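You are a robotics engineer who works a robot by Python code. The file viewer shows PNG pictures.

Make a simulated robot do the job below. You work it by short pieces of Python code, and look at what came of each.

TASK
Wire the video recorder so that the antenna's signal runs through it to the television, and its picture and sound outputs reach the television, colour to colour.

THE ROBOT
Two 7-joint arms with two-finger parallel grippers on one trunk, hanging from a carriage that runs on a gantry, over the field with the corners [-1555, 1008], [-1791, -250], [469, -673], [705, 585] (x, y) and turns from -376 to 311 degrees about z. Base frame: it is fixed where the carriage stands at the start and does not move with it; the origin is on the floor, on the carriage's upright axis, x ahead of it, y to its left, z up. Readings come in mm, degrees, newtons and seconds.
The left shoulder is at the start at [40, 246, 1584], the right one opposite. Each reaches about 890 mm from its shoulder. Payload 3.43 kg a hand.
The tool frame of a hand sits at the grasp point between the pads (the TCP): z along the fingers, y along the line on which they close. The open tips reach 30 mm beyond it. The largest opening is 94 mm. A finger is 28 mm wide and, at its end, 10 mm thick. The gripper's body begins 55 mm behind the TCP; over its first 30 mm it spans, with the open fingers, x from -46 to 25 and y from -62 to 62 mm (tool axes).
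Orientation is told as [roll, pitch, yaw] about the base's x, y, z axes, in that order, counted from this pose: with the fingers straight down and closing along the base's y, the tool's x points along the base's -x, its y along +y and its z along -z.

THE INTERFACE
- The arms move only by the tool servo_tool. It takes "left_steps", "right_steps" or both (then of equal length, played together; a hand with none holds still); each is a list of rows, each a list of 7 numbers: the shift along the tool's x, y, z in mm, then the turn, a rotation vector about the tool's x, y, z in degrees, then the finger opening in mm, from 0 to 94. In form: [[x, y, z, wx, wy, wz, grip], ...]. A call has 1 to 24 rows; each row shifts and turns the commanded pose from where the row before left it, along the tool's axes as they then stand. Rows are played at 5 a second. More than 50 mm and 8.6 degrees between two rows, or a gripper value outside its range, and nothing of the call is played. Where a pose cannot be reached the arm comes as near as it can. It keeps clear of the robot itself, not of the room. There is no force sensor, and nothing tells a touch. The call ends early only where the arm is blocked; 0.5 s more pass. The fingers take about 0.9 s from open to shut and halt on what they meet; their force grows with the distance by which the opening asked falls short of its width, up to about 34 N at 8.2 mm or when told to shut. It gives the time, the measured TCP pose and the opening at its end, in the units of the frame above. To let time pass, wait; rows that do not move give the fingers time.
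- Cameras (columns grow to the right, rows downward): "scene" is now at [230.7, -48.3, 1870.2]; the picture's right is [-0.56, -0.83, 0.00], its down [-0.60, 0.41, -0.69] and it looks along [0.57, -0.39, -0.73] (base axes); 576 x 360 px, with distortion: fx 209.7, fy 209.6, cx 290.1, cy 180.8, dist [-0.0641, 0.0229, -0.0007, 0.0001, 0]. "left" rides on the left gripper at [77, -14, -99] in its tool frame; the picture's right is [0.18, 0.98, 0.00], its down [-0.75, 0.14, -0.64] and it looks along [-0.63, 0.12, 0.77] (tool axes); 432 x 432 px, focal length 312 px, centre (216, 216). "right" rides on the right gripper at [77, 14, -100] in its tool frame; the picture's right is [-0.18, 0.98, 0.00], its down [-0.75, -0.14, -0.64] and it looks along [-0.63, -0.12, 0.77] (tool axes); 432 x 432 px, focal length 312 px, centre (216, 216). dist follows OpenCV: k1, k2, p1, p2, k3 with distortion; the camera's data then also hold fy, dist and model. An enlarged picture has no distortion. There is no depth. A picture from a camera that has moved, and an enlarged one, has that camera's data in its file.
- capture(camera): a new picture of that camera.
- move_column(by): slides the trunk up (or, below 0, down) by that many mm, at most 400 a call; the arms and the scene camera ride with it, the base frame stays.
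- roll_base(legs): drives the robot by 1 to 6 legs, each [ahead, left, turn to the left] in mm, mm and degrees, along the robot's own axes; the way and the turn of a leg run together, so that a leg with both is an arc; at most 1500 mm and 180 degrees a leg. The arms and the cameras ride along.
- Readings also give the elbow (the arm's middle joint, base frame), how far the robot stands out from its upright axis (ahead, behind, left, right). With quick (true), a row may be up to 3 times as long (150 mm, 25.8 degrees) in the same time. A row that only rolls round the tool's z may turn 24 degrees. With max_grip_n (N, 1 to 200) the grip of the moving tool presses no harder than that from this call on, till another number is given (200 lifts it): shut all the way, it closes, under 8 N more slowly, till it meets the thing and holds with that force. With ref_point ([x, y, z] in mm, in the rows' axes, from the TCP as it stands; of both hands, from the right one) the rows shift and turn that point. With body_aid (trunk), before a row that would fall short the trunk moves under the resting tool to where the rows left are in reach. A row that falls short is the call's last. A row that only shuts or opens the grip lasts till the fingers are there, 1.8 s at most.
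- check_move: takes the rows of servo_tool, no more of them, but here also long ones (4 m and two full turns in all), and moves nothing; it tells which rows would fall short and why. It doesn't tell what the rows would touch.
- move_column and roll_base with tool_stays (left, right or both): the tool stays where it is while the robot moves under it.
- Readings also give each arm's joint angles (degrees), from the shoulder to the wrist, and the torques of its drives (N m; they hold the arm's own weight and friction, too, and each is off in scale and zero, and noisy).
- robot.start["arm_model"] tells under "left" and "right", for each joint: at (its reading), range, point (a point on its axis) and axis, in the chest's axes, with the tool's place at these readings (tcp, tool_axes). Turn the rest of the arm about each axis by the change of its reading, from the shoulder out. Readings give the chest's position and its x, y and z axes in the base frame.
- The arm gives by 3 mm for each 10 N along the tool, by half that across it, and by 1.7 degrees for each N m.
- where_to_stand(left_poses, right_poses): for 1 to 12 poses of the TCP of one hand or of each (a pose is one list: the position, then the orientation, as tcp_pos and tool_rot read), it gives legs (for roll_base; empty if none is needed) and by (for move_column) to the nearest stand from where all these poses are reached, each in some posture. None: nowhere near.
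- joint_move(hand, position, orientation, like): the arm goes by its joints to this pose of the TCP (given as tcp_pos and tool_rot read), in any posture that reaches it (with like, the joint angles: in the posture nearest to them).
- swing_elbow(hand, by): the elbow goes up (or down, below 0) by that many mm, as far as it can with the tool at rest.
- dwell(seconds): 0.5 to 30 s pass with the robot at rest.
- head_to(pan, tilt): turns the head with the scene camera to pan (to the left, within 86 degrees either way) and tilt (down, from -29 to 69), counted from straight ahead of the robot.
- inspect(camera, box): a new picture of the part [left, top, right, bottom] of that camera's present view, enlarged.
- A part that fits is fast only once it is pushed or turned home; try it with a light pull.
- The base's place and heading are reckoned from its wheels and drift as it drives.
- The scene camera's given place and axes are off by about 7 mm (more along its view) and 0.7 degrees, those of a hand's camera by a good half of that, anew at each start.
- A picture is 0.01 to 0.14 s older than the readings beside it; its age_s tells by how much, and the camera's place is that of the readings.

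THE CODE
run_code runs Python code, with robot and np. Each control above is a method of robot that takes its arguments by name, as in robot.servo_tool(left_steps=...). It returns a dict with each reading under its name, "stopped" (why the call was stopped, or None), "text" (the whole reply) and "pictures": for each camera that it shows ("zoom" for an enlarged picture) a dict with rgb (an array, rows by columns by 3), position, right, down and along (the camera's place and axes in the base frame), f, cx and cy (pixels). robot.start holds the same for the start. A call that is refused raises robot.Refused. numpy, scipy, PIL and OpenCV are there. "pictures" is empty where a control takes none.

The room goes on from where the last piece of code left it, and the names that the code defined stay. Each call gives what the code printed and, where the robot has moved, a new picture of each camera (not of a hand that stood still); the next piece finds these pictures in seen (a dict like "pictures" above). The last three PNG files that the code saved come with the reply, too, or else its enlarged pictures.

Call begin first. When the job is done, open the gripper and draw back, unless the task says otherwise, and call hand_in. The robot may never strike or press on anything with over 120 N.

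Request:
begin()

```text
The code runs in /workdir/runs/start0.
time_s: 0.0
left_tcp_pos: [462.7, -29.6, 1171.1]
left_tool_rot: [0.0, 0.1, 0.1]
left_opening: 93.9
left_joint angles: [20.3, -8.8, -38.1, 86.2, 18.7, -108.4, 20.8]
left_joint torques: [14.1, -9.35, 1.97, 7.63, 0.2, 0.12, 0.02]
left_elbow: [176.3, 173.9, 1283.6]
right_tcp_pos: [268.7, -285.4, 1127.7]
right_tool_rot: [0.1, 0.0, 0.0]
right_opening: 93.9
right_joint angles: [-27.3, -0.5, 5.1, 129.8, 8.4, -102.7, -12.9]
right_joint torques: [1.16, 1.39, 0.59, 8.45, 0.1, 0.04, 0.03]
right_elbow: [-90.8, -245.1, 1268.4]
trunk travel left (down, up): [-738.0, 43.0]
robot x, y, heading: [1.8, 1.1, -0.1]
stands out: [512.0, 151.0, 312.0, 347.0]
chest position: [-0.1, 0.5, 1584.6]
chest axes: [[1.0, 0.0, 0.0], [0.0, 1.0, 0.0], [0.0, 0.0, 1.0]]
head pan, tilt: [-34.4, 46.6]
at 0 s; pictures: scene, right, left
```

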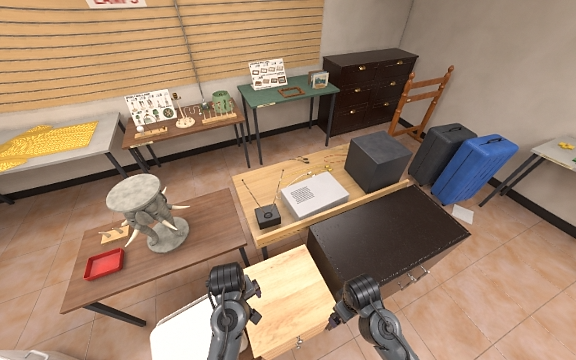

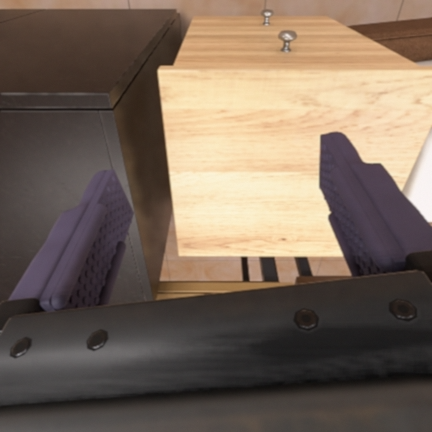

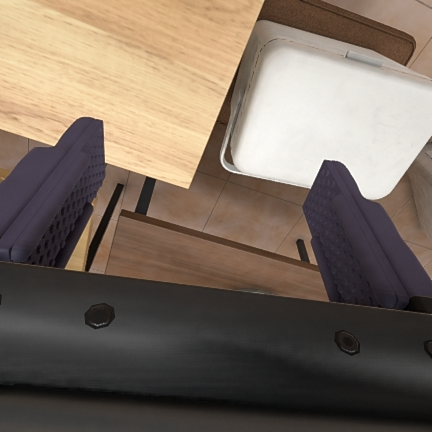

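```python
import time
print(robot.start.keys())
print(robot.start['arm_model'])
r=robot.inspect(camera='scene',box=[220,125,430,255])
print(r['text'])
z=r['pictures']['zoom']
print({k:v for k,v in z.items() if k!='rgb'}, z['rgb'].shape)
print({k:v for k,v in robot.start['pictures']['scene'].items() if k!='rgb'})
```

```text
dict_keys(['stopped', 'text', 'time_s', 'left_tcp_pos', 'left_tool_rot', 'left_opening', 'left_joint angles', 'left_joint torques', 'left_elbow', 'right_tcp_pos', 'right_tool_rot', 'right_opening', 'right_joint angles', 'right_joint torques', 'right_elbow', 'trunk travel left (down, up)', 'robot x, y, heading', 'stands out', 'chest position', 'chest axes', 'head pan, tilt', 'pictures', 'arm_model'])
{'left': {'at': [20.28, -8.8, -38.09, 86.18, 18.67, -108.37, 20.8], 'range': [[-66.0, 170.0], [-23.0, 147.0], [-147.0, 147.0], [2.0, 144.0], [-84.0, 84.0], [-115.0, 115.0], [-172.0, 172.0]], 'point': [[40.0, 173.2, 0.0], [40.0, 246.2, 0.0], [74.8, 230.6, -94.2], [178.1, 175.3, -302.8], [393.0, -3.2, -247.9], [462.4, -29.6, -223.3], [462.4, -29.6, -278.3]], 'axis': [[0.0, -1.0, 0.0], [0.938, 0.0, 0.3465], [-0.3425, 0.1529, 0.927], [-0.6203, -0.7778, -0.1009], [-0.2947, 0.1119, 0.949], [-0.3551, -0.9348, 0.0], [0.0, 0.0, 1.0]], 'slides': [False, False, False, False, False, False, False], 'tcp': [462.4, -29.6, -413.3], 'tool_axes': [[-1.0, 0.0, 0.0], [0.0, 1.0, 0.0], [0.0, 0.0, -1.0]]}, 'right': {'at': [-27.27, -0.55, 5.07, 129.76, 8.37, -102.68, -12.92], 'range': [[-66.0, 170.0], [-23.0, 147.0], [-147.0, 147.0], [2.0, 144.0], [-84.0, 84.0], [-115.0, 115.0], [-172.0, 172.0]], 'point': [[40.0, -173.2, 0.0], [40.0, -246.2, 0.0], [-6.6, -245.2, -90.3], [-87.5, -245.7, -315.4], [194.6, -268.2, -284.5], [269.0, -285.2, -267.3], [269.0, -285.2, -322.3]], 'axis': [[0.0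, -1.0, 0.0], [-0.8889, 0.0, 0.4582], [-0.4581, 0.0096, -0.8888], [-0.0829, -0.996, 0.032], [0.2139, -0.0491, -0.9756], [-0.2237, -0.9747, 0.0], [-0.0001, 0.0, -1.0]], 'slides': [False, False, False, False, False, False, False], 'tcp': [268.9, -285.2, -457.3], 'tool_axes': [[-1.0, 0.0, 0.0001], [0.0, 1.0, 0.0], [-0.0001, 0.0, -1.0]]}}
2.67 times; it has an f, cx and cy of its own
{'position': array([ 230.7,  -48.3, 1870.2]), 'right': array([-0.5648, -0.8252,  0.    ]), 'down': array([-0.5999,  0.4106, -0.6867]), 'along': array([ 0.5667, -0.3879, -0.727 ]), 'f': 560.6, 'cx': 190.1, 'cy': 153.2, 'age_s': 0.11} (358, 576, 3)
{'position': array([ 230.7,  -48.3, 1870.2]), 'right': array([-0.5648, -0.8252,  0.    ]), 'down': array([-0.5999,  0.4106, -0.6867]), 'along': array([ 0.5667, -0.3879, -0.727 ]), 'f': 209.7, 'cx': 290.1, 'cy': 180.8, 'fy': 209.6, 'dist': array([-0.0641,  0.0229, -0.0007,  0.0001,  0.    ]), 'model': 'radial', 'age_s': 0.11}
at 0 s; pictures: 002_zoom.png
```

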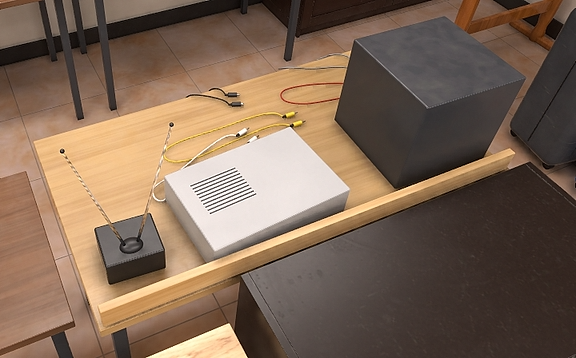

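```python
import cv2
from scipy.spatial.transform import Rotation as Rot
from PIL import Image
np.set_printoptions(precision=1,suppress=True,linewidth=150)
def ray(p,u,v):
    if 'dist' in p and p['dist'] is not None:
        K=np.array([[p['f'],0,p['cx']],[0,p.get('fy',p['f']),p['cy']],[0,0,1]])
        x,y=cv2.undistortPoints(np.array([[[u,v]]],float),K,np.array(p['dist']))[0,0]
    else:
        x=(u-p['cx'])/p['f'];y=(v-p['cy'])/p['f']
    d=np.array(p['along'])+x*np.array(p['right'])+y*np.array(p['down'])
    return np.array(p['position']),d/np.linalg.norm(d)
def onz(p,u,v,z):
    o,d=ray(p,u,v);return o+d*(z-o[2])/d[2]
def proj(p,X):
    d=np.array(X)-p['position'];x=d@p['right']/(d@p['along']);y=d@p['down']/(d@p['along'])
    if 'dist' in p and p['dist'] is not None:
        k1,k2,p1,p2,k3=p['dist'];r2=x*x+y*y;s=1+k1*r2+k2*r2*r2+k3*r2**3
        x,y=x*s+2*p1*x*y+p2*(r2+2*x*x),y*s+p1*(r2+2*y*y)+2*p2*x*y
    return np.array([p['cx']+p['f']*x,p['cy']+p.get('fy',p['f'])*y])
def tri(*obs):
    A=np.zeros((3,3));b=np.zeros(3);R=[]
    for p,u,v in obs:
        o,d=ray(p,u,v);M=np.eye(3)-np.outer(d,d);A+=M;b+=M@o;R.append((o,M))
    X=np.linalg.solve(A,b)
    return X,np.array([np.linalg.norm(M@(X-o)) for o,M in R])
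z0=z
for zz in (700,750,800):
    print(zz,[onz(z0,u,v,zz) for u,v in [(35,143),(99,328),(515,160),(235,103),(297,124)]])
s0=robot.start['pictures']['scene']
print('floor',[onz(s0,u,v,0) for u,v in [(262,164),(327,145),(143,324),(463,213)]])
r=robot.inspect(camera='scene',box=[270,140,366,200])
```

```text
700 [array([1432.6, -321.9,  700. ]), array([ 816.9, -204.7,  700. ]), array([  600. , -1418.8,   700. ]), array([1242.1, -911.2,  700. ]), array([ 1060.6, -1007.6,   700. ])]
750 [array([1381.3, -310.2,  750. ]), array([ 791.8, -198. ,  750. ]), array([  584.3, -1360.2,   750. ]), array([1198.9, -874.4,  750. ]), array([1025.2, -966.6,  750. ])]
800 [array([1329.9, -298.5,  800. ]), array([ 766.8, -191.3,  800. ]), array([  568.5, -1301.6,   800. ]), array([1155.6, -837.5,  800. ]), array([ 989.7, -925.6,  800. ])]
floor [array([2153.1, -911.5,    0. ]), array([ 1979.5, -1902.1,     0. ]), array([1078.4,  735.9,    0. ]), array([  204.1, -2345.1,    -0. ])]
at 0 s; pictures: 003_zoom.png
```

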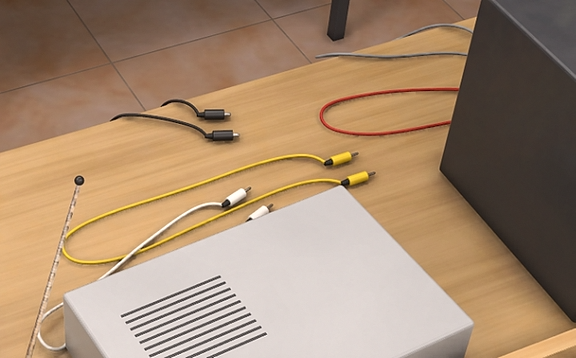

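```python
def show(r,keys=('left_tcp_pos','left_tool_rot','left_opening','right_tcp_pos','right_tool_rot','right_opening','robot x, y, heading','chest position','stopped','time_s')):
    print({k:r.get(k) for k in keys})
r=robot.servo_tool(left_steps=[[0,0,-40,0,0,0,94]]*3,right_steps=[[0,0,-45,0,0,0,94]]*3)
show(r)
s1=robot.capture(camera='scene')['pictures']['scene']
r=robot.roll_base(legs=[[100,-500,-10.6]])
print(r['text'])
```

```text
{'left_tcp_pos': [462.4, -30.2, 1210.4], 'left_tool_rot': [0.0, 0.1, 0.1], 'left_opening': 93.9, 'right_tcp_pos': [268.8, -285.4, 1127.7], 'right_tool_rot': [0.1, 0.0, 0.0], 'right_opening': 93.9, 'robot x, y, heading': [1.8, 1.1, -0.1], 'chest position': [-0.1, 0.5, 1584.6], 'stopped': None, 'time_s': 0.9}
time_s: 4.2
left_tcp_pos: [500.1, -622.9, 1210.5]
left_tool_rot: [0.0, 0.0, -10.6]
left_opening: 93.9
left_joint angles: [22.6, -8.7, -38.5, 89.9, 18.5, -114.1, 21.8]
left_joint torques: [14.16, -9.46, 2.5, 7.71, 0.04, 0.14, -0.02]
left_elbow: [271.8, -370.8, 1287.2]
right_tcp_pos: [261.4, -837.8, 1127.7]
right_tool_rot: [0.0, -0.1, -10.8]
right_opening: 93.9
right_joint angles: [-27.3, -0.6, 5.1, 129.8, 8.4, -102.7, -12.9]
right_joint torques: [0.88, 1.68, 0.61, 8.63, 0.02, 0.07, 0.02]
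right_elbow: [-80.2, -737.5, 1267.2]
trunk travel left (down, up): [-738.0, 43.0]
robot x, y, heading: [50.1, -507.9, -10.7]
stands out: [513.0, 151.0, 311.0, 347.0]
chest position: [50.8, -507.4, 1584.1]
chest axes: [[0.9825, -0.1863, 0.0], [0.1863, 0.9825, -0.0001], [0.0, 0.0001, 1.0]]
head pan, tilt: [-34.4, 46.6]
at 4 s; pictures: scene, right, left
```

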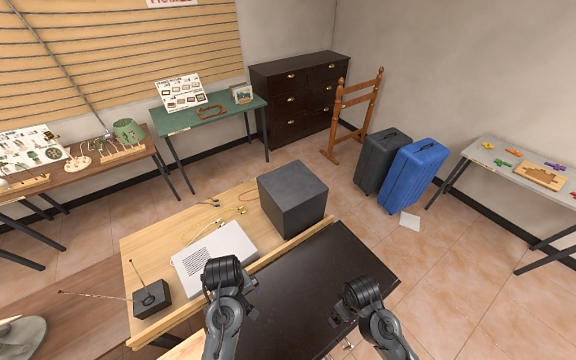

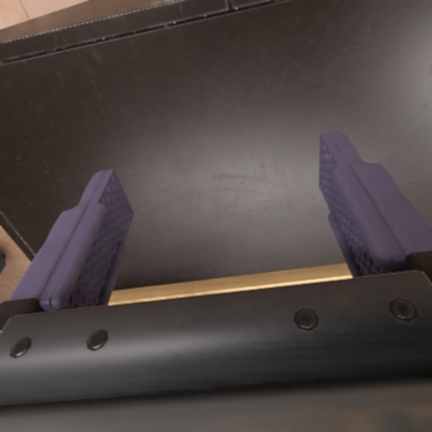

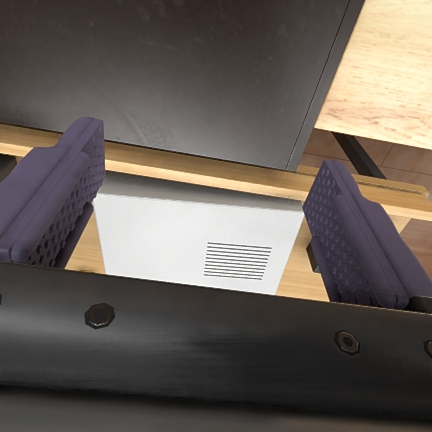

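```python
c=robot.check_move(right_steps=[[0,0,-45,0,0,0,94]]*3);print(c['text'])
s2=seen['scene']
print(s2['position'],s1['position'])
for n,a,b in [('table far left',(232,177),(120,239)),('TV top near',(386,165),(286,209)),('tv top far',(385,131),(298,159)),('tv top left',(351,139),(257,176)),('tv top right',(411,153),(328,189)),('vcr far right',(328,171),(235,220)),('vcr far left',(281,189),(171,257)),('dark cab right',(471,234),(401,281)),('rail right',(413,183),(335,218))]:
    print(n,tri((s1,*a),(s2,*b)))
r=robot.inspect(camera='scene',box=[110,140,350,330])
```

```text
right hand would fall short: row 1, 2, 3 (row 1: the arm would meet the robot's body; short by 46.0 mm and 0.0 degrees; the last pose is in reach with the trunk moved by -300.0 mm; with body_aid the robot looks for a place from which the rows are in reach)
[ 268.6 -598.3 1870.3] [ 230.7  -48.3 1870.2]
table far left (array([1351.5, -299.8,  788.5]), array([5.7, 5.7]))
TV top near (array([ 651.5, -973.2, 1100.2]), array([18.1, 18.1]))
tv top far (array([  881.3, -1284.3,  1073.2]), array([7.1, 7.1]))
tv top left (array([  964.1, -1043.3,  1049.8]), array([4.8, 4.8]))
tv top right (array([  634.1, -1241.5,  1055. ]), array([1.9, 1.9]))
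vcr far right (array([ 922.5, -829.3,  895.7]), array([0.8, 0.8]))
vcr far left (array([ 965.6, -482.5,  897. ]), array([1.5, 1.5]))
dark cab right (array([  121.2, -1185.9,   856.2]), array([0.9, 0.9]))
rail right (array([  540.6, -1236.3,   877. ]), array([8.8, 8.8]))
at 4 s; pictures: scene, 009_zoom.png
```

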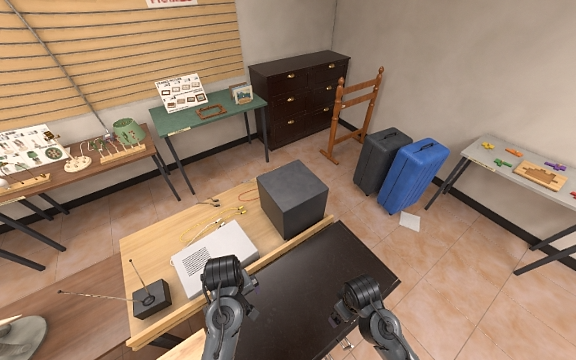

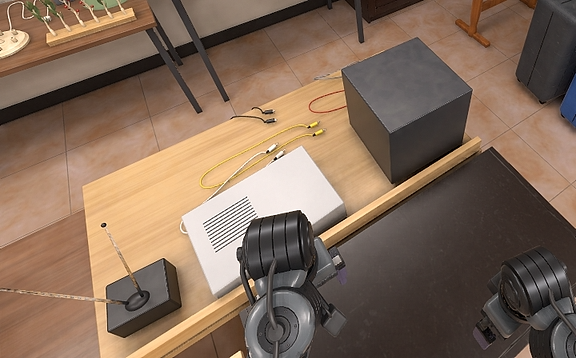

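```python
R0=np.diag([-1.,1,-1])
def rotm(rpy): return Rot.from_euler('xyz',rpy,degrees=True).as_matrix()@R0
def rpy(R): return Rot.from_matrix(R@R0).as_euler('xyz',degrees=True)
S={'r':r}
def upd(r):
    if 'left_tcp_pos' in r: S['r']=r
    return r
upd(robot.dwell(seconds=0.5))
G={'left':94,'right':94}
def pose(h): return np.array(S['r'][h+'_tcp_pos'],float),rotm(S['r'][h+'_tool_rot'])
def mkrows(p,R,p1,R1,g,step=40,ang=7.5,n=None):
    rv=Rot.from_matrix(R.T@R1).as_rotvec()
    if n is None: n=int(max(1,np.ceil(np.linalg.norm(p1-p)/step),np.ceil(np.degrees(np.linalg.norm(rv))/ang)))
    rows=[];Rc=R.copy();dR=Rot.from_rotvec(rv/n).as_matrix()
    for i in range(n):
        d=Rc.T@((p1-p)/n);rows.append([float(x) for x in (*d,*np.degrees(rv/n),g)]);Rc=Rc@dR
    return rows
def path(h,wps,g=None,step=40,ang=7.5):
    p,R=pose(h);rows=[]
    if g is None:g=G[h]
    for w in wps:
        p1=p if w[0] is None else np.array(w[0],float);R1=R if w[1] is None else w[1]
        rows+=mkrows(p,R,p1,R1,g,step,ang);p,R=p1,R1
    return rows,p,R
def go(h,wps,g=None,step=40,ang=7.5,verbose=True,**kw):
    if g is not None:G[h]=g
    rows,p1,R1=path(h,wps,None,step,ang)
    for i in range(0,len(rows),24):
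        r=upd(robot.servo_tool(**{h+'_steps':rows[i:i+24]},**kw))
        if r['stopped'] or 'short' in r['text']:
            print('!!',r['stopped'],[l for l in r['text'].split('\n') if 'short' in l or 'block' in l]);break
    p,R=pose(h)
    if verbose:print(h,'at',p,rpy(R),'err',p-p1,round(np.degrees(Rot.from_matrix(R.T@R1).magnitude()),1),'open',r[h+'_opening'],'J',r[h+'_joint angles'],'t',r['time_s'])
    return r
def chk(h,wps):
    rows,_,_=path(h,wps,None,2000,170)
    c=robot.check_move(**{h+'_steps':rows});print(c['text']);return c
TH=-10.6
U=np.array([np.cos(np.radians(TH)),np.sin(np.radians(TH)),0]);V=np.array([-U[1],U[0],0]);Z=np.array([0,0,1.])
def W(u,v,z): return u*U+v*V+z*Z
def uvz(X): return np.array([X@U,X@V,X[2]])
p,R=pose('right')
chk('right',[(p+150*U,None),(p+180*U+80*Z,None)])
r=go('right',[(p+150*U,None),(p+180*U+80*Z,None)])
print(r['text'])
```

```text
right hand would fall short: row 1, 2 (row 1: the arm would meet the robot's body; short by 148.0 mm and 0.0 degrees; another posture of the arm reaches the last pose; with body_aid the robot looks for a place from which the rows are in reach)
!! None ["right hand out of reach, approached as far as the arm can: row 1 (row 1: the arm would meet the robot's body; short by 36.0 mm and 0.0 degrees)"]
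right at [ 264.3 -840.1 1127.5] [  0.   -0.1 -10.8] err [-173.9   31.1  -80.1] 0.0 open 93.9 J [-26.8, -0.5, 5.1, 129.5, 8.4, -102.8, -12.9] t 5.1
time_s: 5.1
left_tcp_pos: [500.2, -623.4, 1210.6]
left_tool_rot: [0.0, 0.0, -10.6]
left_opening: 93.9
left_joint angles: [22.6, -8.7, -38.5, 89.9, 18.5, -114.1, 21.8]
left_joint torques: [14.97, -8.55, 2.64, 8.13, 0.1, 0.1, 0.01]
left_elbow: [271.8, -370.8, 1287.2]
right_tcp_pos: [264.3, -840.1, 1127.5]
right_tool_rot: [0.0, -0.1, -10.8]
right_opening: 93.9
right_joint angles: [-26.8, -0.5, 5.1, 129.5, 8.4, -102.8, -12.9]
right_joint torques: [1.36, 1.89, 0.71, 8.17, 0.04, -0.02, 0.05]
right_elbow: [-78.1, -735.5, 1270.8]
right hand out of reach, approached as far as the arm can: row 1 (row 1: the arm would meet the robot's body; short by 36.0 mm and 0.0 degrees)
right joints allow a turn about the tool's z of: [200.0, 0.0]
trunk travel left (down, up): [-738.0, 43.0]
robot x, y, heading: [50.1, -508.3, -10.7]
stands out: [513.0, 148.0, 312.0, 348.0]
chest position: [50.9, -507.8, 1584.1]
chest axes: [[0.9825, -0.1864, 0.0002], [0.1864, 0.9825, 0.0], [-0.0002, 0.0, 1.0]]
head pan, tilt: [-34.4, 46.6]
at 5 s; pictures: scene
```

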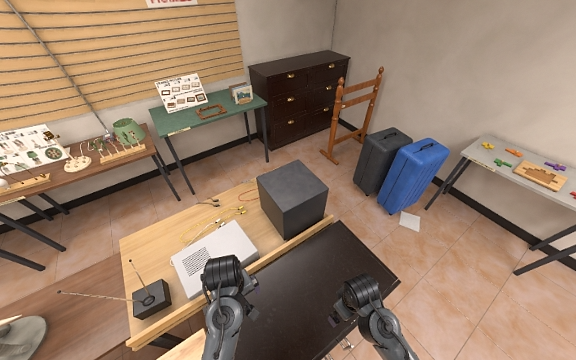

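```python
p,R=pose('right')
for n,w in [('right',(p-60*V,None)),('down',(p-40*Z,None)),('back',(p-40*U,None)),('pitch-',(None,rotm([0,-20,TH]))),('pitch+',(None,rotm([0,20,TH]))),('yaw+',(None,rotm([0,0,TH+20]))),('yaw-',(None,rotm([0,0,TH-20])))]:
    print(n,end=': ');chk('right',[w])
```

```text
right: right hand would fall short: row 1 (row 1: the arm would meet the robot's body; short by 60.0 mm and 0.0 degrees; another posture of the arm reaches the last pose; with body_aid the robot looks for a place from which the rows are in reach)
down: every row is in reach
back: every row is in reach
pitch-: right hand would fall short: row 1 (row 1: the arm would meet the robot's body; short by 0.0 mm and 7.0 degrees; another posture of the arm reaches the last pose; with body_aid the robot looks for a place from which the rows are in reach)
pitch+: right hand would fall short: row 1 (row 1: the arm would meet the robot's body; short by 0.0 mm and 20.0 degrees; another posture of the arm reaches the last pose; with body_aid the robot looks for a place from which the rows are in reach)
yaw+: right hand would fall short: row 1 (row 1: the arm would meet the robot's body; short by 0.0 mm and 20.0 degrees; another posture of the arm reaches the last pose; with body_aid the robot looks for a place from which the rows are in reach)
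yaw-: every row is in reach
at 5 s; pictures: scene
```

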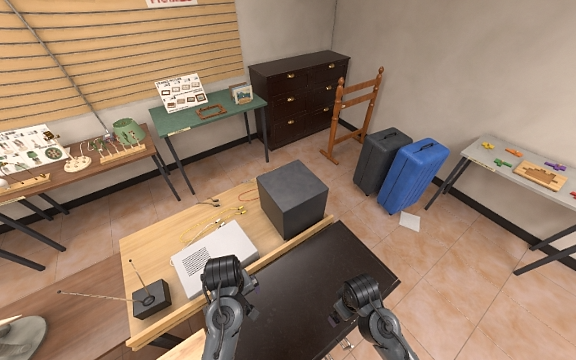

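```python
p,R=pose('right')
wps=[(None,rotm([0,0,TH-90])),(p+100*U+60*Z,rotm([0,-10,TH])@R0@rotm([0,0,-120]))]
def Rt(yaw,lean=0,side=0):
    # fingers down; yaw about vertical (room frame, 0: camera on robot side); lean>0: fingertips point outward (+u); side>0: tips point to +v
    return Rot.from_euler('z',TH,degrees=True).as_matrix()@Rot.from_euler('xy',[side,-lean],degrees=True).as_matrix()@Rot.from_euler('z',yaw,degrees=True).as_matrix()@R0
print(Rt(0,20)[:,2],Rt(0,0,20)[:,2])
wps=[(None,Rt(-90)),(p+150*U+120*Z,Rt(-120,20))]
c=chk('right',wps)
if 'every' in c['text']: r=go('right',wps)
```

```text
[ 0.3 -0.1 -0.9] [ 0.1  0.3 -0.9]
every row is in reach
right at [ 413.2 -865.2 1244.2] [  17.3    9.7 -129. ] err [ 1.5  2.5 -3.3] 0.3 open 93.9 J [-3.1, 13.3, -7.2, 128.3, 34.9, -106.4, 97.9] t 8.9
at 9 s; pictures: scene, right
```

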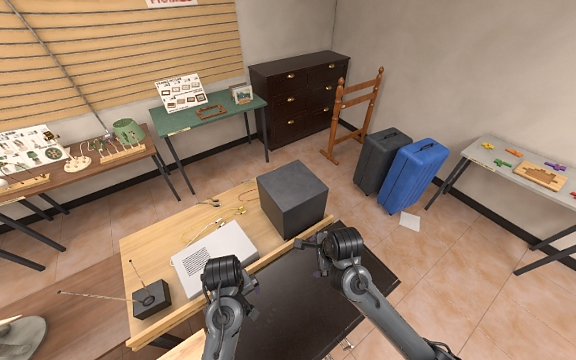

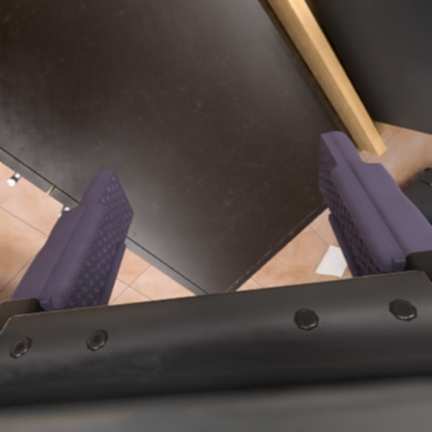

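```python
r=upd(robot.roll_base(legs=[[435,-78,0]]));print(r['text'])
r=upd(robot.head_to(pan=-10,tilt=62))
print(uvz(np.array(r['chest position'])))
```

```text
time_s: 11.7
left_tcp_pos: [907.4, -786.5, 1210.1]
left_tool_rot: [-0.1, 0.0, -11.5]
left_opening: 93.9
left_joint angles: [22.6, -8.7, -38.5, 89.9, 18.5, -114.1, 21.8]
left_joint torques: [14.69, -8.11, 2.43, 7.93, 0.08, 0.07, 0.02]
left_elbow: [678.7, -530.8, 1286.0]
right_tcp_pos: [816.5, -1027.1, 1245.6]
right_tool_rot: [17.2, 9.7, -129.6]
right_opening: 93.9
right_joint angles: [-3.0, 13.3, -7.3, 128.3, 34.9, -106.5, 98.0]
right_joint torques: [8.49, 3.41, 1.81, 7.57, -0.04, 0.41, 0.01]
right_elbow: [445.0, -988.5, 1252.4]
trunk travel left (down, up): [-738.0, 43.0]
robot x, y, heading: [460.9, -665.2, -11.3]
stands out: [513.0, 94.0, 312.0, 383.0]
chest position: [459.3, -666.8, 1583.9]
chest axes: [[0.9802, -0.1979, 0.0001], [0.1979, 0.9802, 0.0], [-0.0001, 0.0, 1.0]]
head pan, tilt: [-34.4, 46.6]
[ 574.5 -571.  1583.9]
at 13 s; pictures: scene, right, left
```

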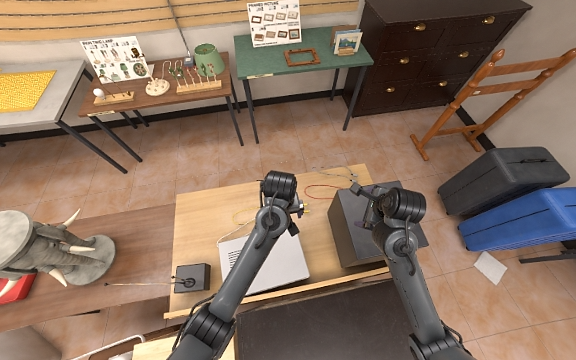

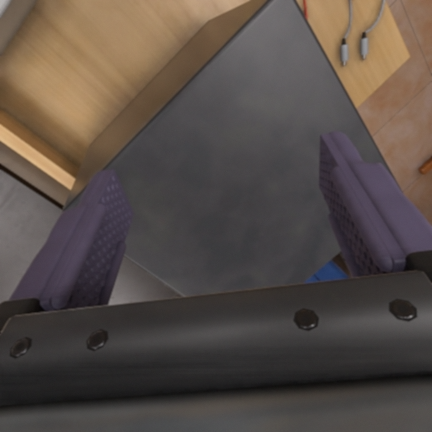

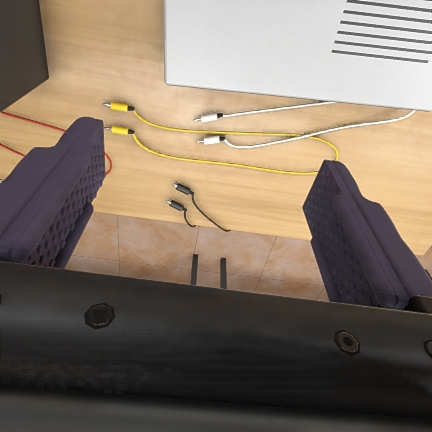

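```python
AM=robot.start['arm_model']
def fk(h,q,full=False):
    m=AM[h];Rc=np.eye(3);t=np.zeros(3);pts=[]
    for i in range(7):
        a=np.array(m['axis'][i],float);a/=np.linalg.norm(a);pt=np.array(m['point'][i],float)
        pts.append(Rc@pt+t)
        Ri=Rot.from_rotvec(a*np.radians(q[i]-m['at'][i])).as_matrix()
        t=t+Rc@(pt-Ri@pt);Rc=Rc@Ri
    p=Rc@np.array(m['tcp'])+t;R=Rc@np.array(m['tool_axes']).T
    return (p,R,pts) if full else (p,R)
def chest(): return np.array(S['r']['chest position']),np.array(S['r']['chest axes']).T
for h in ('left','right'):
    cp,cR=chest();p,R=fk(h,S['r'][h+'_joint angles']);print(cp+cR@p,rpy(cR@R),pose(h)[0])
    p,R,pts=fk(h,[0]*7,True);print(p,R,np.array(pts))
a=robot.inspect(camera='left',box=[80,70,260,250])['pictures']['zoom']
b=robot.inspect(camera='right',box=[290,0,420,130])['pictures']['zoom']
c=robot.inspect(camera='scene',box=[160,150,400,320])['pictures']['zoom']
```

```text
[ 907.3 -787.3 1209.3] [  0.1   0.  -11.3] [ 907.9 -786.6 1210.1]
[  39.9  246.2 -890. ] [[-1. -0. -0.]
 [-0.  1. -0.]
 [ 0. -0. -1.]] [[  40.   173.2    0. ]
 [  40.   246.2    0. ]
 [  40.   246.1 -101.6]
 [  71.2  246.2 -338.8]
 [  40.   246.2 -621.8]
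 [  39.9  246.2 -700. ]
 [  39.9  246.2 -755. ]]
[  817.9 -1028.   1244.9] [  17.3    9.7 -129.7] [  816.9 -1027.2  1245.5]
[  40.  -246.1 -889.9] [[-1. -0.  0.]
 [-0.  1. -0.]
 [-0. -0. -1.]] [[  40.  -173.2    0. ]
 [  40.  -246.2    0. ]
 [  40.  -246.2 -101.6]
 [  71.3 -246.2 -338.8]
 [  40.  -246.2 -621.7]
 [  40.1 -246.1 -699.9]
 [  40.1 -246.1 -754.9]]
at 13 s; pictures: 029_zoom.png, 030_zoom.png, 031_zoom.png
```

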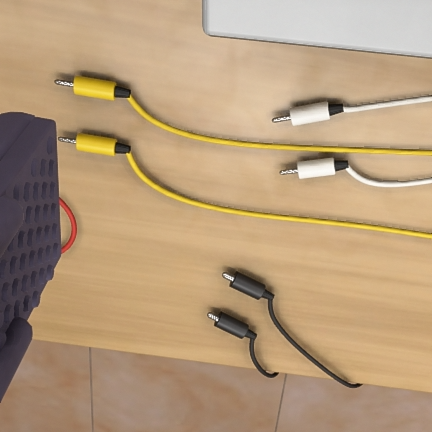

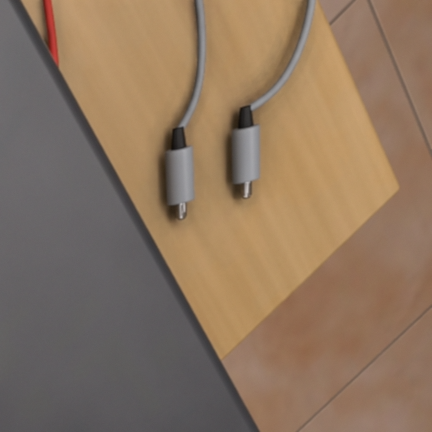

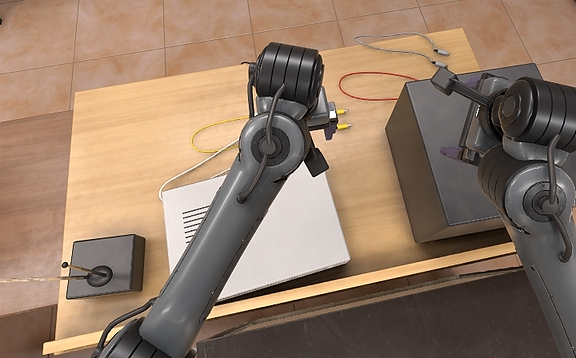

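```python
p,R=pose('left');print(uvz(p))
wps=[(W(1100,-560,1250),Rt(80,15)),(W(1190,-520,1240),Rt(165,15))]
c=chk('left',wps)
if 'every' in c['text']: r=go('left',wps)
```

```text
[1037.1 -606.2 1210.1]
every row is in reach
left at [1072.2 -730.7 1240.4] [ -4.2  14.3 154.1] err [-1.8 -0.7  0.4] 0.4 open 93.9 J [41.4, -8.2, -36.3, 66.8, 70.2, -99.6, 132.1] t 18.2
at 18 s; pictures: scene, left
```

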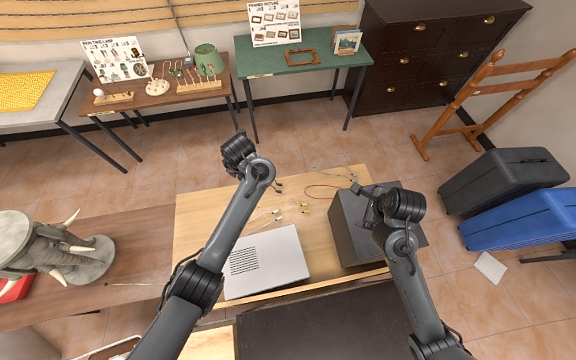

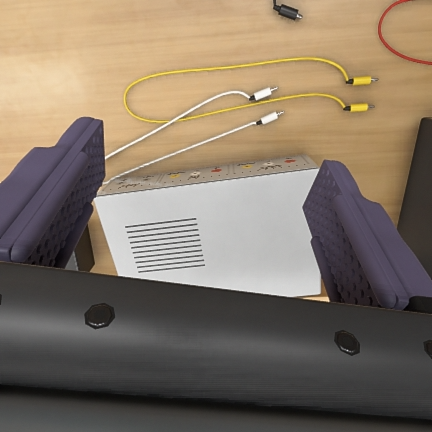

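```python
L1=seen['left']
a=robot.inspect(camera='left',box=[100,60,330,290])['pictures']['zoom']
c=robot.inspect(camera='scene',box=[160,150,400,320])['pictures']['zoom'];sc3=c
poses=[list(W(1200,-980,900))+list(rpy(Rt(180,-35))),list(W(1100,-400,850))+list(rpy(Rt(180,-35))),list(W(1300,-600,810))+list(rpy(Rt(90,0))),list(W(1300,-1100,810))+list(rpy(Rt(90,0)))]
w=robot.where_to_stand(left_poses=[[float(x) for x in p] for p in poses]);print(w['text'])
```

```text
legs: None
by: None
at 18 s; pictures: scene, 035_zoom.png, 036_zoom.png
```

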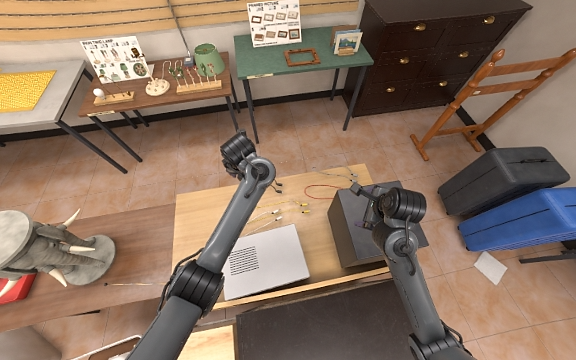

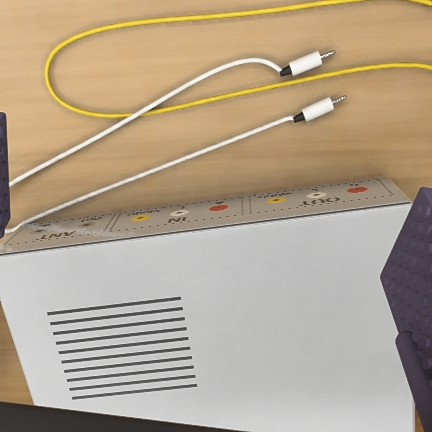

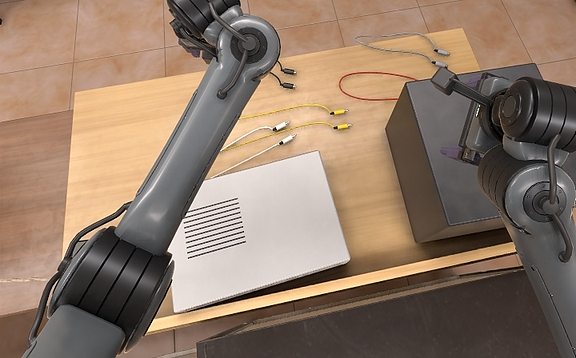

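```python
r=upd(robot.roll_base(legs=[[0,0,-70]],tool_stays='left'));print(r['text'])
r=upd(robot.head_to(pan=60,tilt=62))
```

```text
time_s: 28.4
left_tcp_pos: [1071.3, -732.0, 1238.5]
left_tool_rot: [-3.9, 14.3, 153.6]
left_opening: 93.9
left_joint angles: [-29.6, 16.9, 45.0, 126.5, 65.0, -115.6, 142.1]
left_joint torques: [-1.38, 9.46, 6.17, 6.32, -0.03, 0.39, 0.04]
left_elbow: [808.4, -516.4, 1297.2]
right_tcp_pos: [238.9, -1126.4, 1244.9]
right_tool_rot: [17.3, 9.7, 160.2]
right_opening: 93.9
right_joint angles: [-3.0, 13.4, -7.3, 128.4, 34.9, -106.5, 98.1]
right_joint torques: [8.44, 3.72, 1.85, 7.39, -0.09, 0.39, 0.04]
right_elbow: [150.6, -764.9, 1252.1]
trunk travel left (down, up): [-737.0, 44.0]
robot x, y, heading: [458.8, -662.8, -81.6]
stands out: [486.0, 176.0, 664.0, 383.0]
chest position: [459.3, -666.8, 1583.4]
chest axes: [[0.1453, -0.9894, 0.0], [0.9894, 0.1453, 0.0], [0.0, 0.0, 1.0]]
head pan, tilt: [-10.0, 62.1]
at 30 s; pictures: scene, right
```

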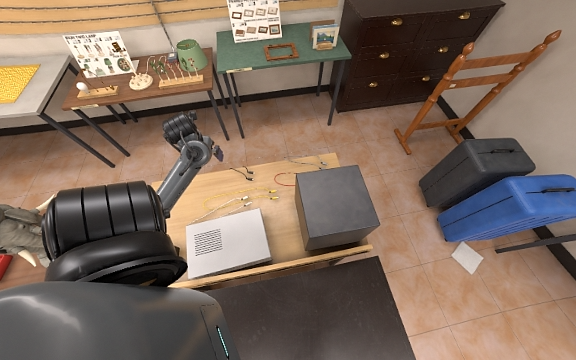

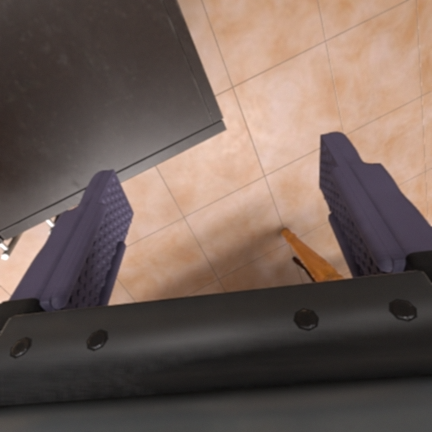

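```python
from scipy.optimize import least_squares
def ik(h,p,R,q0,ch=None,wq=0.02,margin=3):
    cp,cR=chest() if ch is None else ch
    pl=cR.T@(p-cp);Rl=cR.T@R;rg=np.array(AM[h]['range']);lo=rg[:,0]+margin;hi=rg[:,1]-margin
    q0=np.clip(np.array(q0,float),lo+.01,hi-.01)
    def f(q):
        a,B=fk(h,q);return np.r_[a-pl,3*np.degrees(Rot.from_matrix(Rl.T@B).as_rotvec()),wq*(q-q0)]
    s=least_squares(f,q0,bounds=(lo,hi),max_nfev=60)
    return s.x,np.linalg.norm(s.fun[:6])
def armpts(h,q,ch=None):
    cp,cR=chest() if ch is None else ch
    p,R,pts=fk(h,q,True);return np.array([uvz(cp+cR@x) for x in (pts[1],pts[3],pts[4],pts[5],p)])
wps=[(W(1300,-700,1180),Rt(180,0))]
c=chk('left',wps)
if 'every' in c['text']: r=go('left',wps)
print(armpts('left',S['r']['left_joint angles']))
```

```text
every row is in reach
left at [1151.6 -928.9 1182.5] [  0.1  -0.1 169.4] err [ 2.5 -1.7  2.5] 0.1 open 93.9 J [10.9, 26.3, 32.3, 81.6, 45.7, -112.0, 169.1] t 32.0
[[ 819.8 -528.7 1583.4]
 [1002.6 -552.5 1297.4]
 [1231.9 -715.4 1341.8]
 [1303.2 -701.9 1370.9]
 [1302.7 -701.9 1180.9]]
at 32 s; pictures: scene, left
```

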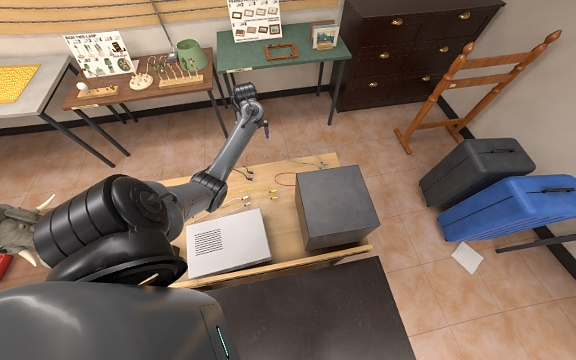

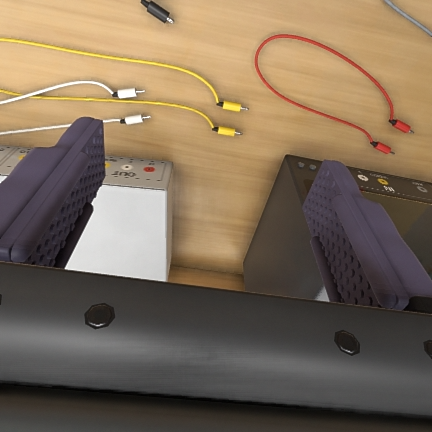

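```python
L2=seen['left']
CAM={'left':(np.array([77,-14,-99.]),np.array([-0.63,0.12,0.77])),'right':(np.array([77,14,-100.]),np.array([-0.63,-0.12,0.77]))}
cp,cR=chest()
q0=np.array(S['r']['right_joint angles'])
def f(q):
    p,R=fk('right',q);c=p+R@CAM['right'][0];d=R@np.array([-0.42,-0.08,0.9]);t=np.array([0,0,-400])-c
    return np.r_[300*(d-t/np.linalg.norm(t)),0.3*(p-np.array([420,-200,-300])),0.1*(q-q0)]
rg=np.array(AM['right']['range'])
s=least_squares(f,q0,bounds=(rg[:,0]+8,rg[:,1]-8));print(s.x,s.fun)
p,R=fk('right',s.x);print(p,R,armpts('right',s.x))
qlook=s.x
pl,Rl=cp+cR@p,cR@R
chk('right',[(pl,Rl)])
```

```text
[ -58.    -4.7  -44.   136.    76.  -107.   164. ] [  12.2    4.9  -17.4 -133.1   68.2  -25.3   -5.5   -1.8   -3.7    0.8    4.1   -0.     6.6]
[ -23.6   27.2 -384.4] [[ 0.6 -0.7 -0.4]
 [-0.2 -0.7  0.7]
 [-0.7 -0.3 -0.6]] [[ 354.2 -688.7 1583.4]
 [ 312.2 -414.5 1386.4]
 [ 522.  -604.4 1355.3]
 [ 491.5 -658.6 1307.8]
 [ 592.1 -539.7 1199. ]]
right hand would fall short: row 1 (row 1: joint 6 at its end (1 is at the shoulder); short by 474.0 mm and 102.0 degrees; another posture of the arm reaches the last pose; with body_aid the robot looks for a place from which the rows are in reach)
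at 32 s; pictures: scene
```

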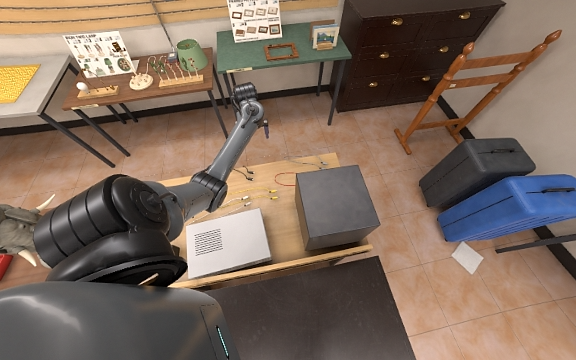

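```python
az=np.radians(112)
zt=np.array([np.cos(az),np.sin(az),-0.15]);zt/=np.linalg.norm(zt);xt=np.array([np.sin(az),-np.cos(az),0]);Rl=cR@np.c_[xt,np.cross(zt,xt),zt]
pl=cp+cR@np.array([430,-120,-300.])
print(ik('right',pl,Rl,q0))
c=chk('right',[(pl,Rl)])
if 'every' in c['text']: r=go('right',[(pl,Rl)])
```

```text
(array([   0.8,  -20. ,   -7.9,  121.4,   62.1, -112. ,  130. ]), np.float64(168.14983315741785))
right hand would fall short: row 1 (row 1: joint 6 at its end (1 is at the shoulder); short by 150.0 mm and 91.0 degrees; another posture of the arm reaches the last pose; with body_aid the robot looks for a place from which the rows are in reach)
at 32 s; pictures: scene
```

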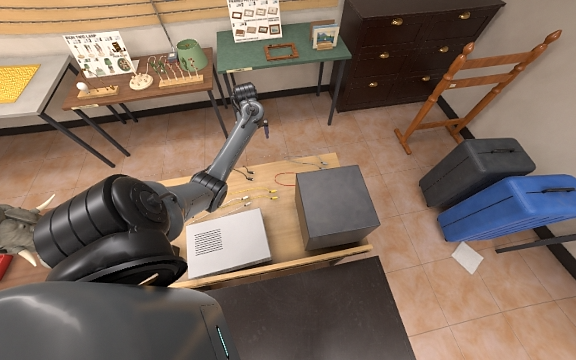

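```python
rng=np.random.default_rng(0)
def ikall(h,p,R,n=25,ch=None,margin=4):
    rg=np.array(AM[h]['range']);out=[]
    for i in range(n):
        q,e=ik(h,p,R,rng.uniform(rg[:,0],rg[:,1])*0.7,ch,wq=0.002,margin=margin)
        if e<1: out.append(q)
    return out
t=time.time()
for q in ikall('right',pl,Rl,12): print(q,armpts('right',q)[1:4].ravel())
print(time.time()-t)
```

```text
[  90.    40.7 -143.    88.3   36.8   62.9  -13.9] [  246.2 -1010.4  1558.5   389.1 -1110.1  1333.4   458.2 -1139.6  1311.5]
[ 45.7  40.3 -53.3  78.8 -80.   48.8 -83.7] [  232.9  -951.7  1404.9   422.1 -1162.6  1377.1   458.2 -1139.6  1311.5]
[ 65.   49.5 -90.5  88.  -38.7  62.6 -60. ] [  201.3  -974.6  1480.2   415.4 -1131.   1376.4   458.2 -1139.6  1311.5]
[ 59.3  48.1 -80.1  86.  -51.1  60.2 -67.5] [  205.9  -969.1  1460.5   419.2 -1139.2  1379.4   458.2 -1139.6  1311.5]
[ 45.7  40.3 -53.3  78.8 -80.   48.8 -83.7] [  232.9  -951.7  1404.9   422.1 -1162.6  1377.1   458.2 -1139.6  1311.5]
[ 50.   43.6 -62.6  81.5 -70.7  53.8 -78.9] [  221.2  -958.5  1424.5   422.7 -1154.5  1379.6   458.2 -1139.6  1311.5]
[ 54.5  46.1 -71.3  83.9 -61.3  57.4 -73.6] [  212.5  -964.1  1442.6   421.6 -1146.8  1380.3   458.2 -1139.6  1311.5]
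[ 59.9  48.3 -81.3  86.3 -49.7  60.5 -66.7] [  205.2  -969.8  1462.8   418.9 -1138.2  1379.1   458.2 -1139.6  1311.5]
[  72.7   50.1 -104.2   89.9  -21.5   64.5  -49.5] [  200.9  -982.   1504.6   409.1 -1121.7  1369.7   458.2 -1139.6  1311.5]
2.326355218887329
at 32 s; pictures: none, as the robot has not moved
```

```python
def jm(h,p,R,like=None):
    kw={} if like is None else {'like':[float(x) for x in like]}
    r=upd(robot.joint_move(hand=h,position=[float(x) for x in p],orientation=[float(x) for x in rpy(R)],**kw))
    a,B=pose(h);print(h,'jm',r['stopped'],uvz(a),'err',a-p,round(np.degrees(Rot.from_matrix(R.T@B).magnitude()),1),'J',r[h+'_joint angles'],'t',r['time_s']);return r
r=jm('right',pl,Rl,[65,49.5,-90.5,88,-38.7,62.6,-60])
```

```text
right jm None [  598.7 -1016.6  1284.3] err [-1.5  0.2  0.9] 0.2 J [65.5, 49.3, -91.3, 87.5, -38.3, 63.1, -59.9] t 36.4
at 36 s; pictures: scene, right
```

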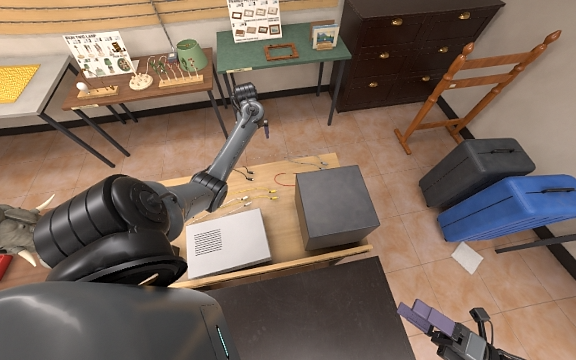

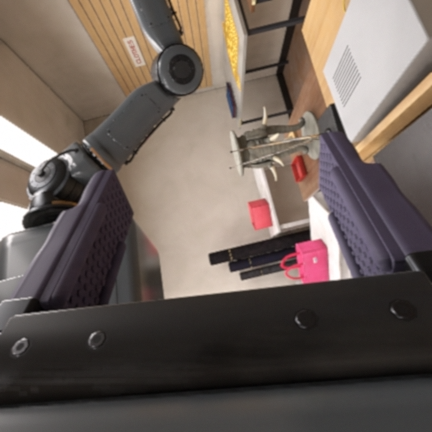

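```python
p=seen['right']
for u,v in [(160,262),(162,298),(135,225)]:
    o,d=ray(p,u,v);t=(cp[:2]-o[:2])@d[:2]/(d[:2]@d[:2])
    print(cR.T@(o+d*t-cp),cR.T@(o+d*(t-100)-cp),cR.T@(o+d*(t+100)-cp))
print([proj(p,cp+np.array([0,0,-k])) for k in (0,100,200,300,400)])
```

```text
[  15.8   37.4 -178.9] [ 105.9   -0.7 -199.8] [ -74.2   75.5 -157.9]
[  -6.5  -21.7 -169. ] [  86.9  -49.5 -191.5] [ -99.8    6.1 -146.5]
[  59.2  100.1 -152.7] [ 142.4   50.8 -178.3] [ -24.   149.3 -127. ]
[array([ 68.8, 307.3]), array([122.5, 294.3]), array([176.2, 281.3]), array([230.1, 268.3]), array([284.1, 255.2])]
at 36 s; pictures: none, as the robot has not moved
```

```python
p,R=pose('right')
c=chk('right',[(p+200*Z-80*U,None)])
if 'every' in c['text']: r=go('right',[(p+200*Z-80*U,None)])
print(armpts('right',S['r']['right_joint angles']))
r=upd(robot.move_column(by=-130,tool_stays='left'));print(r['text'])
```

```text
every row is in reach
right at [  322.9 -1094.   1483.5] [-81.3  -0.1 120.5] err [ 0.   0.7 -0.8] 0.1 open 93.9 J [74.7, 69.1, -74.5, 106.5, -45.3, 70.1, -42.0] t 38.1
[[  354.4  -688.7  1583.6]
 [  112.7  -926.1  1552.3]
 [  328.1 -1112.   1562.7]
 [  378.2 -1140.6  1509.8]
 [  519.9 -1017.2  1481.3]]
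time_s: 39.2
left_tcp_pos: [1150.4, -928.3, 1182.7]
left_tool_rot: [0.2, 0.0, 169.4]
left_opening: 93.9
left_joint angles: [10.2, 27.8, 31.8, 84.1, 44.7, -115.0, 170.9]
left_joint torques: [10.99, 14.86, 3.88, 7.29, 0.1, 0.22, 0.0]
left_elbow: [891.2, -723.3, 1280.9]
left hand out of reach, approached as far as the arm can: row 1
right_tcp_pos: [323.5, -1094.1, 1464.8]
right_tool_rot: [-81.4, -0.1, 120.5]
right_opening: 93.9
right_joint angles: [74.7, 69.0, -74.4, 106.4, -45.2, 70.3, -41.9]
right_joint torques: [15.55, 3.71, 7.16, 0.24, 1.7, 0.64, -0.02]
right_elbow: [-58.7, -929.7, 1533.6]
trunk travel left (down, up): [-718.0, 63.0]
robot x, y, heading: [458.8, -662.8, -81.6]
stands out: [544.0, 94.0, 748.0, 626.0]
chest position: [458.2, -666.4, 1565.1]
chest axes: [[0.1454, -0.9894, 0.0001], [0.9894, 0.1454, 0.0], [0.0, 0.0001, 1.0]]
head pan, tilt: [60.1, 62.1]
at 39 s; pictures: scene, right
```

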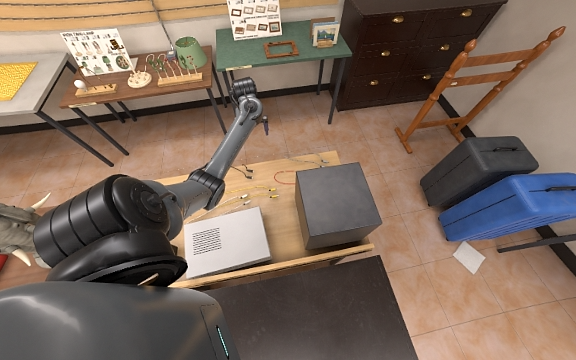

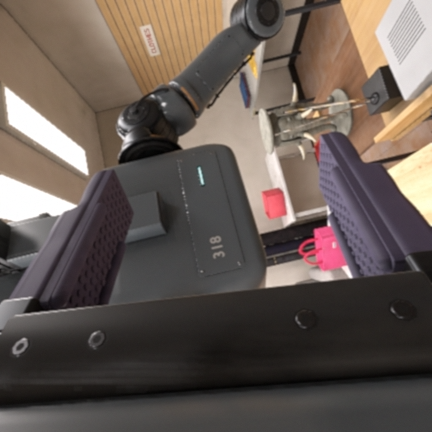

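```python
r=upd(robot.move_column(by=-115));print(armpts('left',r['left_joint angles']))
PICS={}
def cap(n,box=None,cam='left'):
    r=robot.capture(camera=cam) if box is None else robot.inspect(camera=cam,box=[int(x) for x in box])
    p=r['pictures'][cam if box is None else 'zoom'];p=dict(p);p['tcp']=pose(cam if cam!='scene' else 'left');PICS[n]=p;return p
wps=[(W(1320,-720,980),Rt(172,-15))]
c=chk('left',wps)
if 'every' in c['text']: r=go('left',wps)
print(armpts('left',r['left_joint angles']))
```

```text
[[ 819.7 -527.8 1452.1]
 [1007.9 -546.  1169.2]
 [1232.5 -711.7 1225.4]
 [1302.6 -700.6 1258.1]
 [1302.6 -700.8 1068.1]]
every row is in reach
left at [1166.1 -952.7  976.5] [  1.9 -15.2 161.4] err [ 1.1 -2.2 -3.5] 0.5 open 93.9 J [28.8, 28.6, 36.6, 47.0, 41.3, -103.9, 156.2] t 42.2
[[ 819.8 -526.8 1449.8]
 [1041.  -621.  1209. ]
 [1294.4 -741.5 1161.2]
 [1369.8 -720.7 1160.3]
 [1320.  -719.9  976.9]]
at 42 s; pictures: scene, right, left
```

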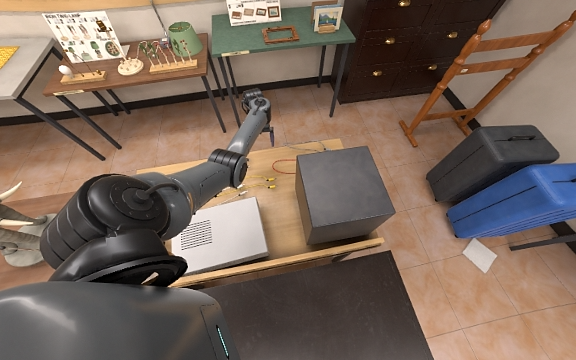

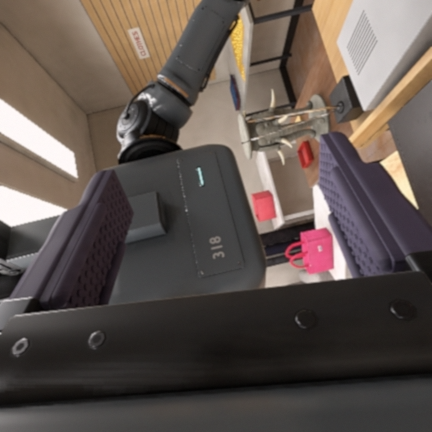

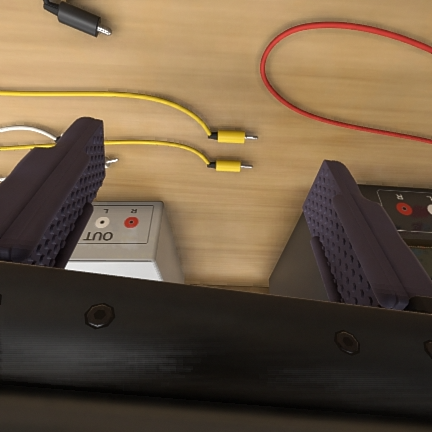

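```python
def sv(*names,rot=False):
    for n in names:
        im=PICS[n]['rgb'];Image.fromarray(im[::-1,::-1] if rot else im).save(f'{n}.png')
cap('a0');cap('a0z',[80,100,280,300])
wps=[(W(1270,-560,940),Rt(180,-22))]
c=chk('left',wps)
if 'every' in c['text']: r=go('left',wps);cap('a1');cap('a1z',[100,60,320,280])
wps=[(W(1250,-400,940),Rt(185,-22))]
c=chk('left',wps)
if 'every' in c['text']: r=go('left',wps);cap('a2');cap('a2z',[100,60,320,280])
sv('a1','a1z','a2z',rot=False)
```

```text
every row is in reach
left at [1142.7 -781.   940.5] [  0.  -21.5 169. ] err [-2.6  3.1  0.5] 0.6 open 93.9 J [6.3, 28.3, 45.9, 58.6, 54.6, -115.7, 141.6] t 43.6
every row is in reach
left at [1154.7 -624.8  941.2] [ -1.5 -22.2 174.6] err [-0.4 -1.7  1.2] 0.6 open 93.9 J [-5.9, 27.8, 65.7, 60.6, 46.0, -114.0, 138.2] t 44.8
at 45 s; pictures: scene, left, a1.png, a1z.png, a2z.png
```

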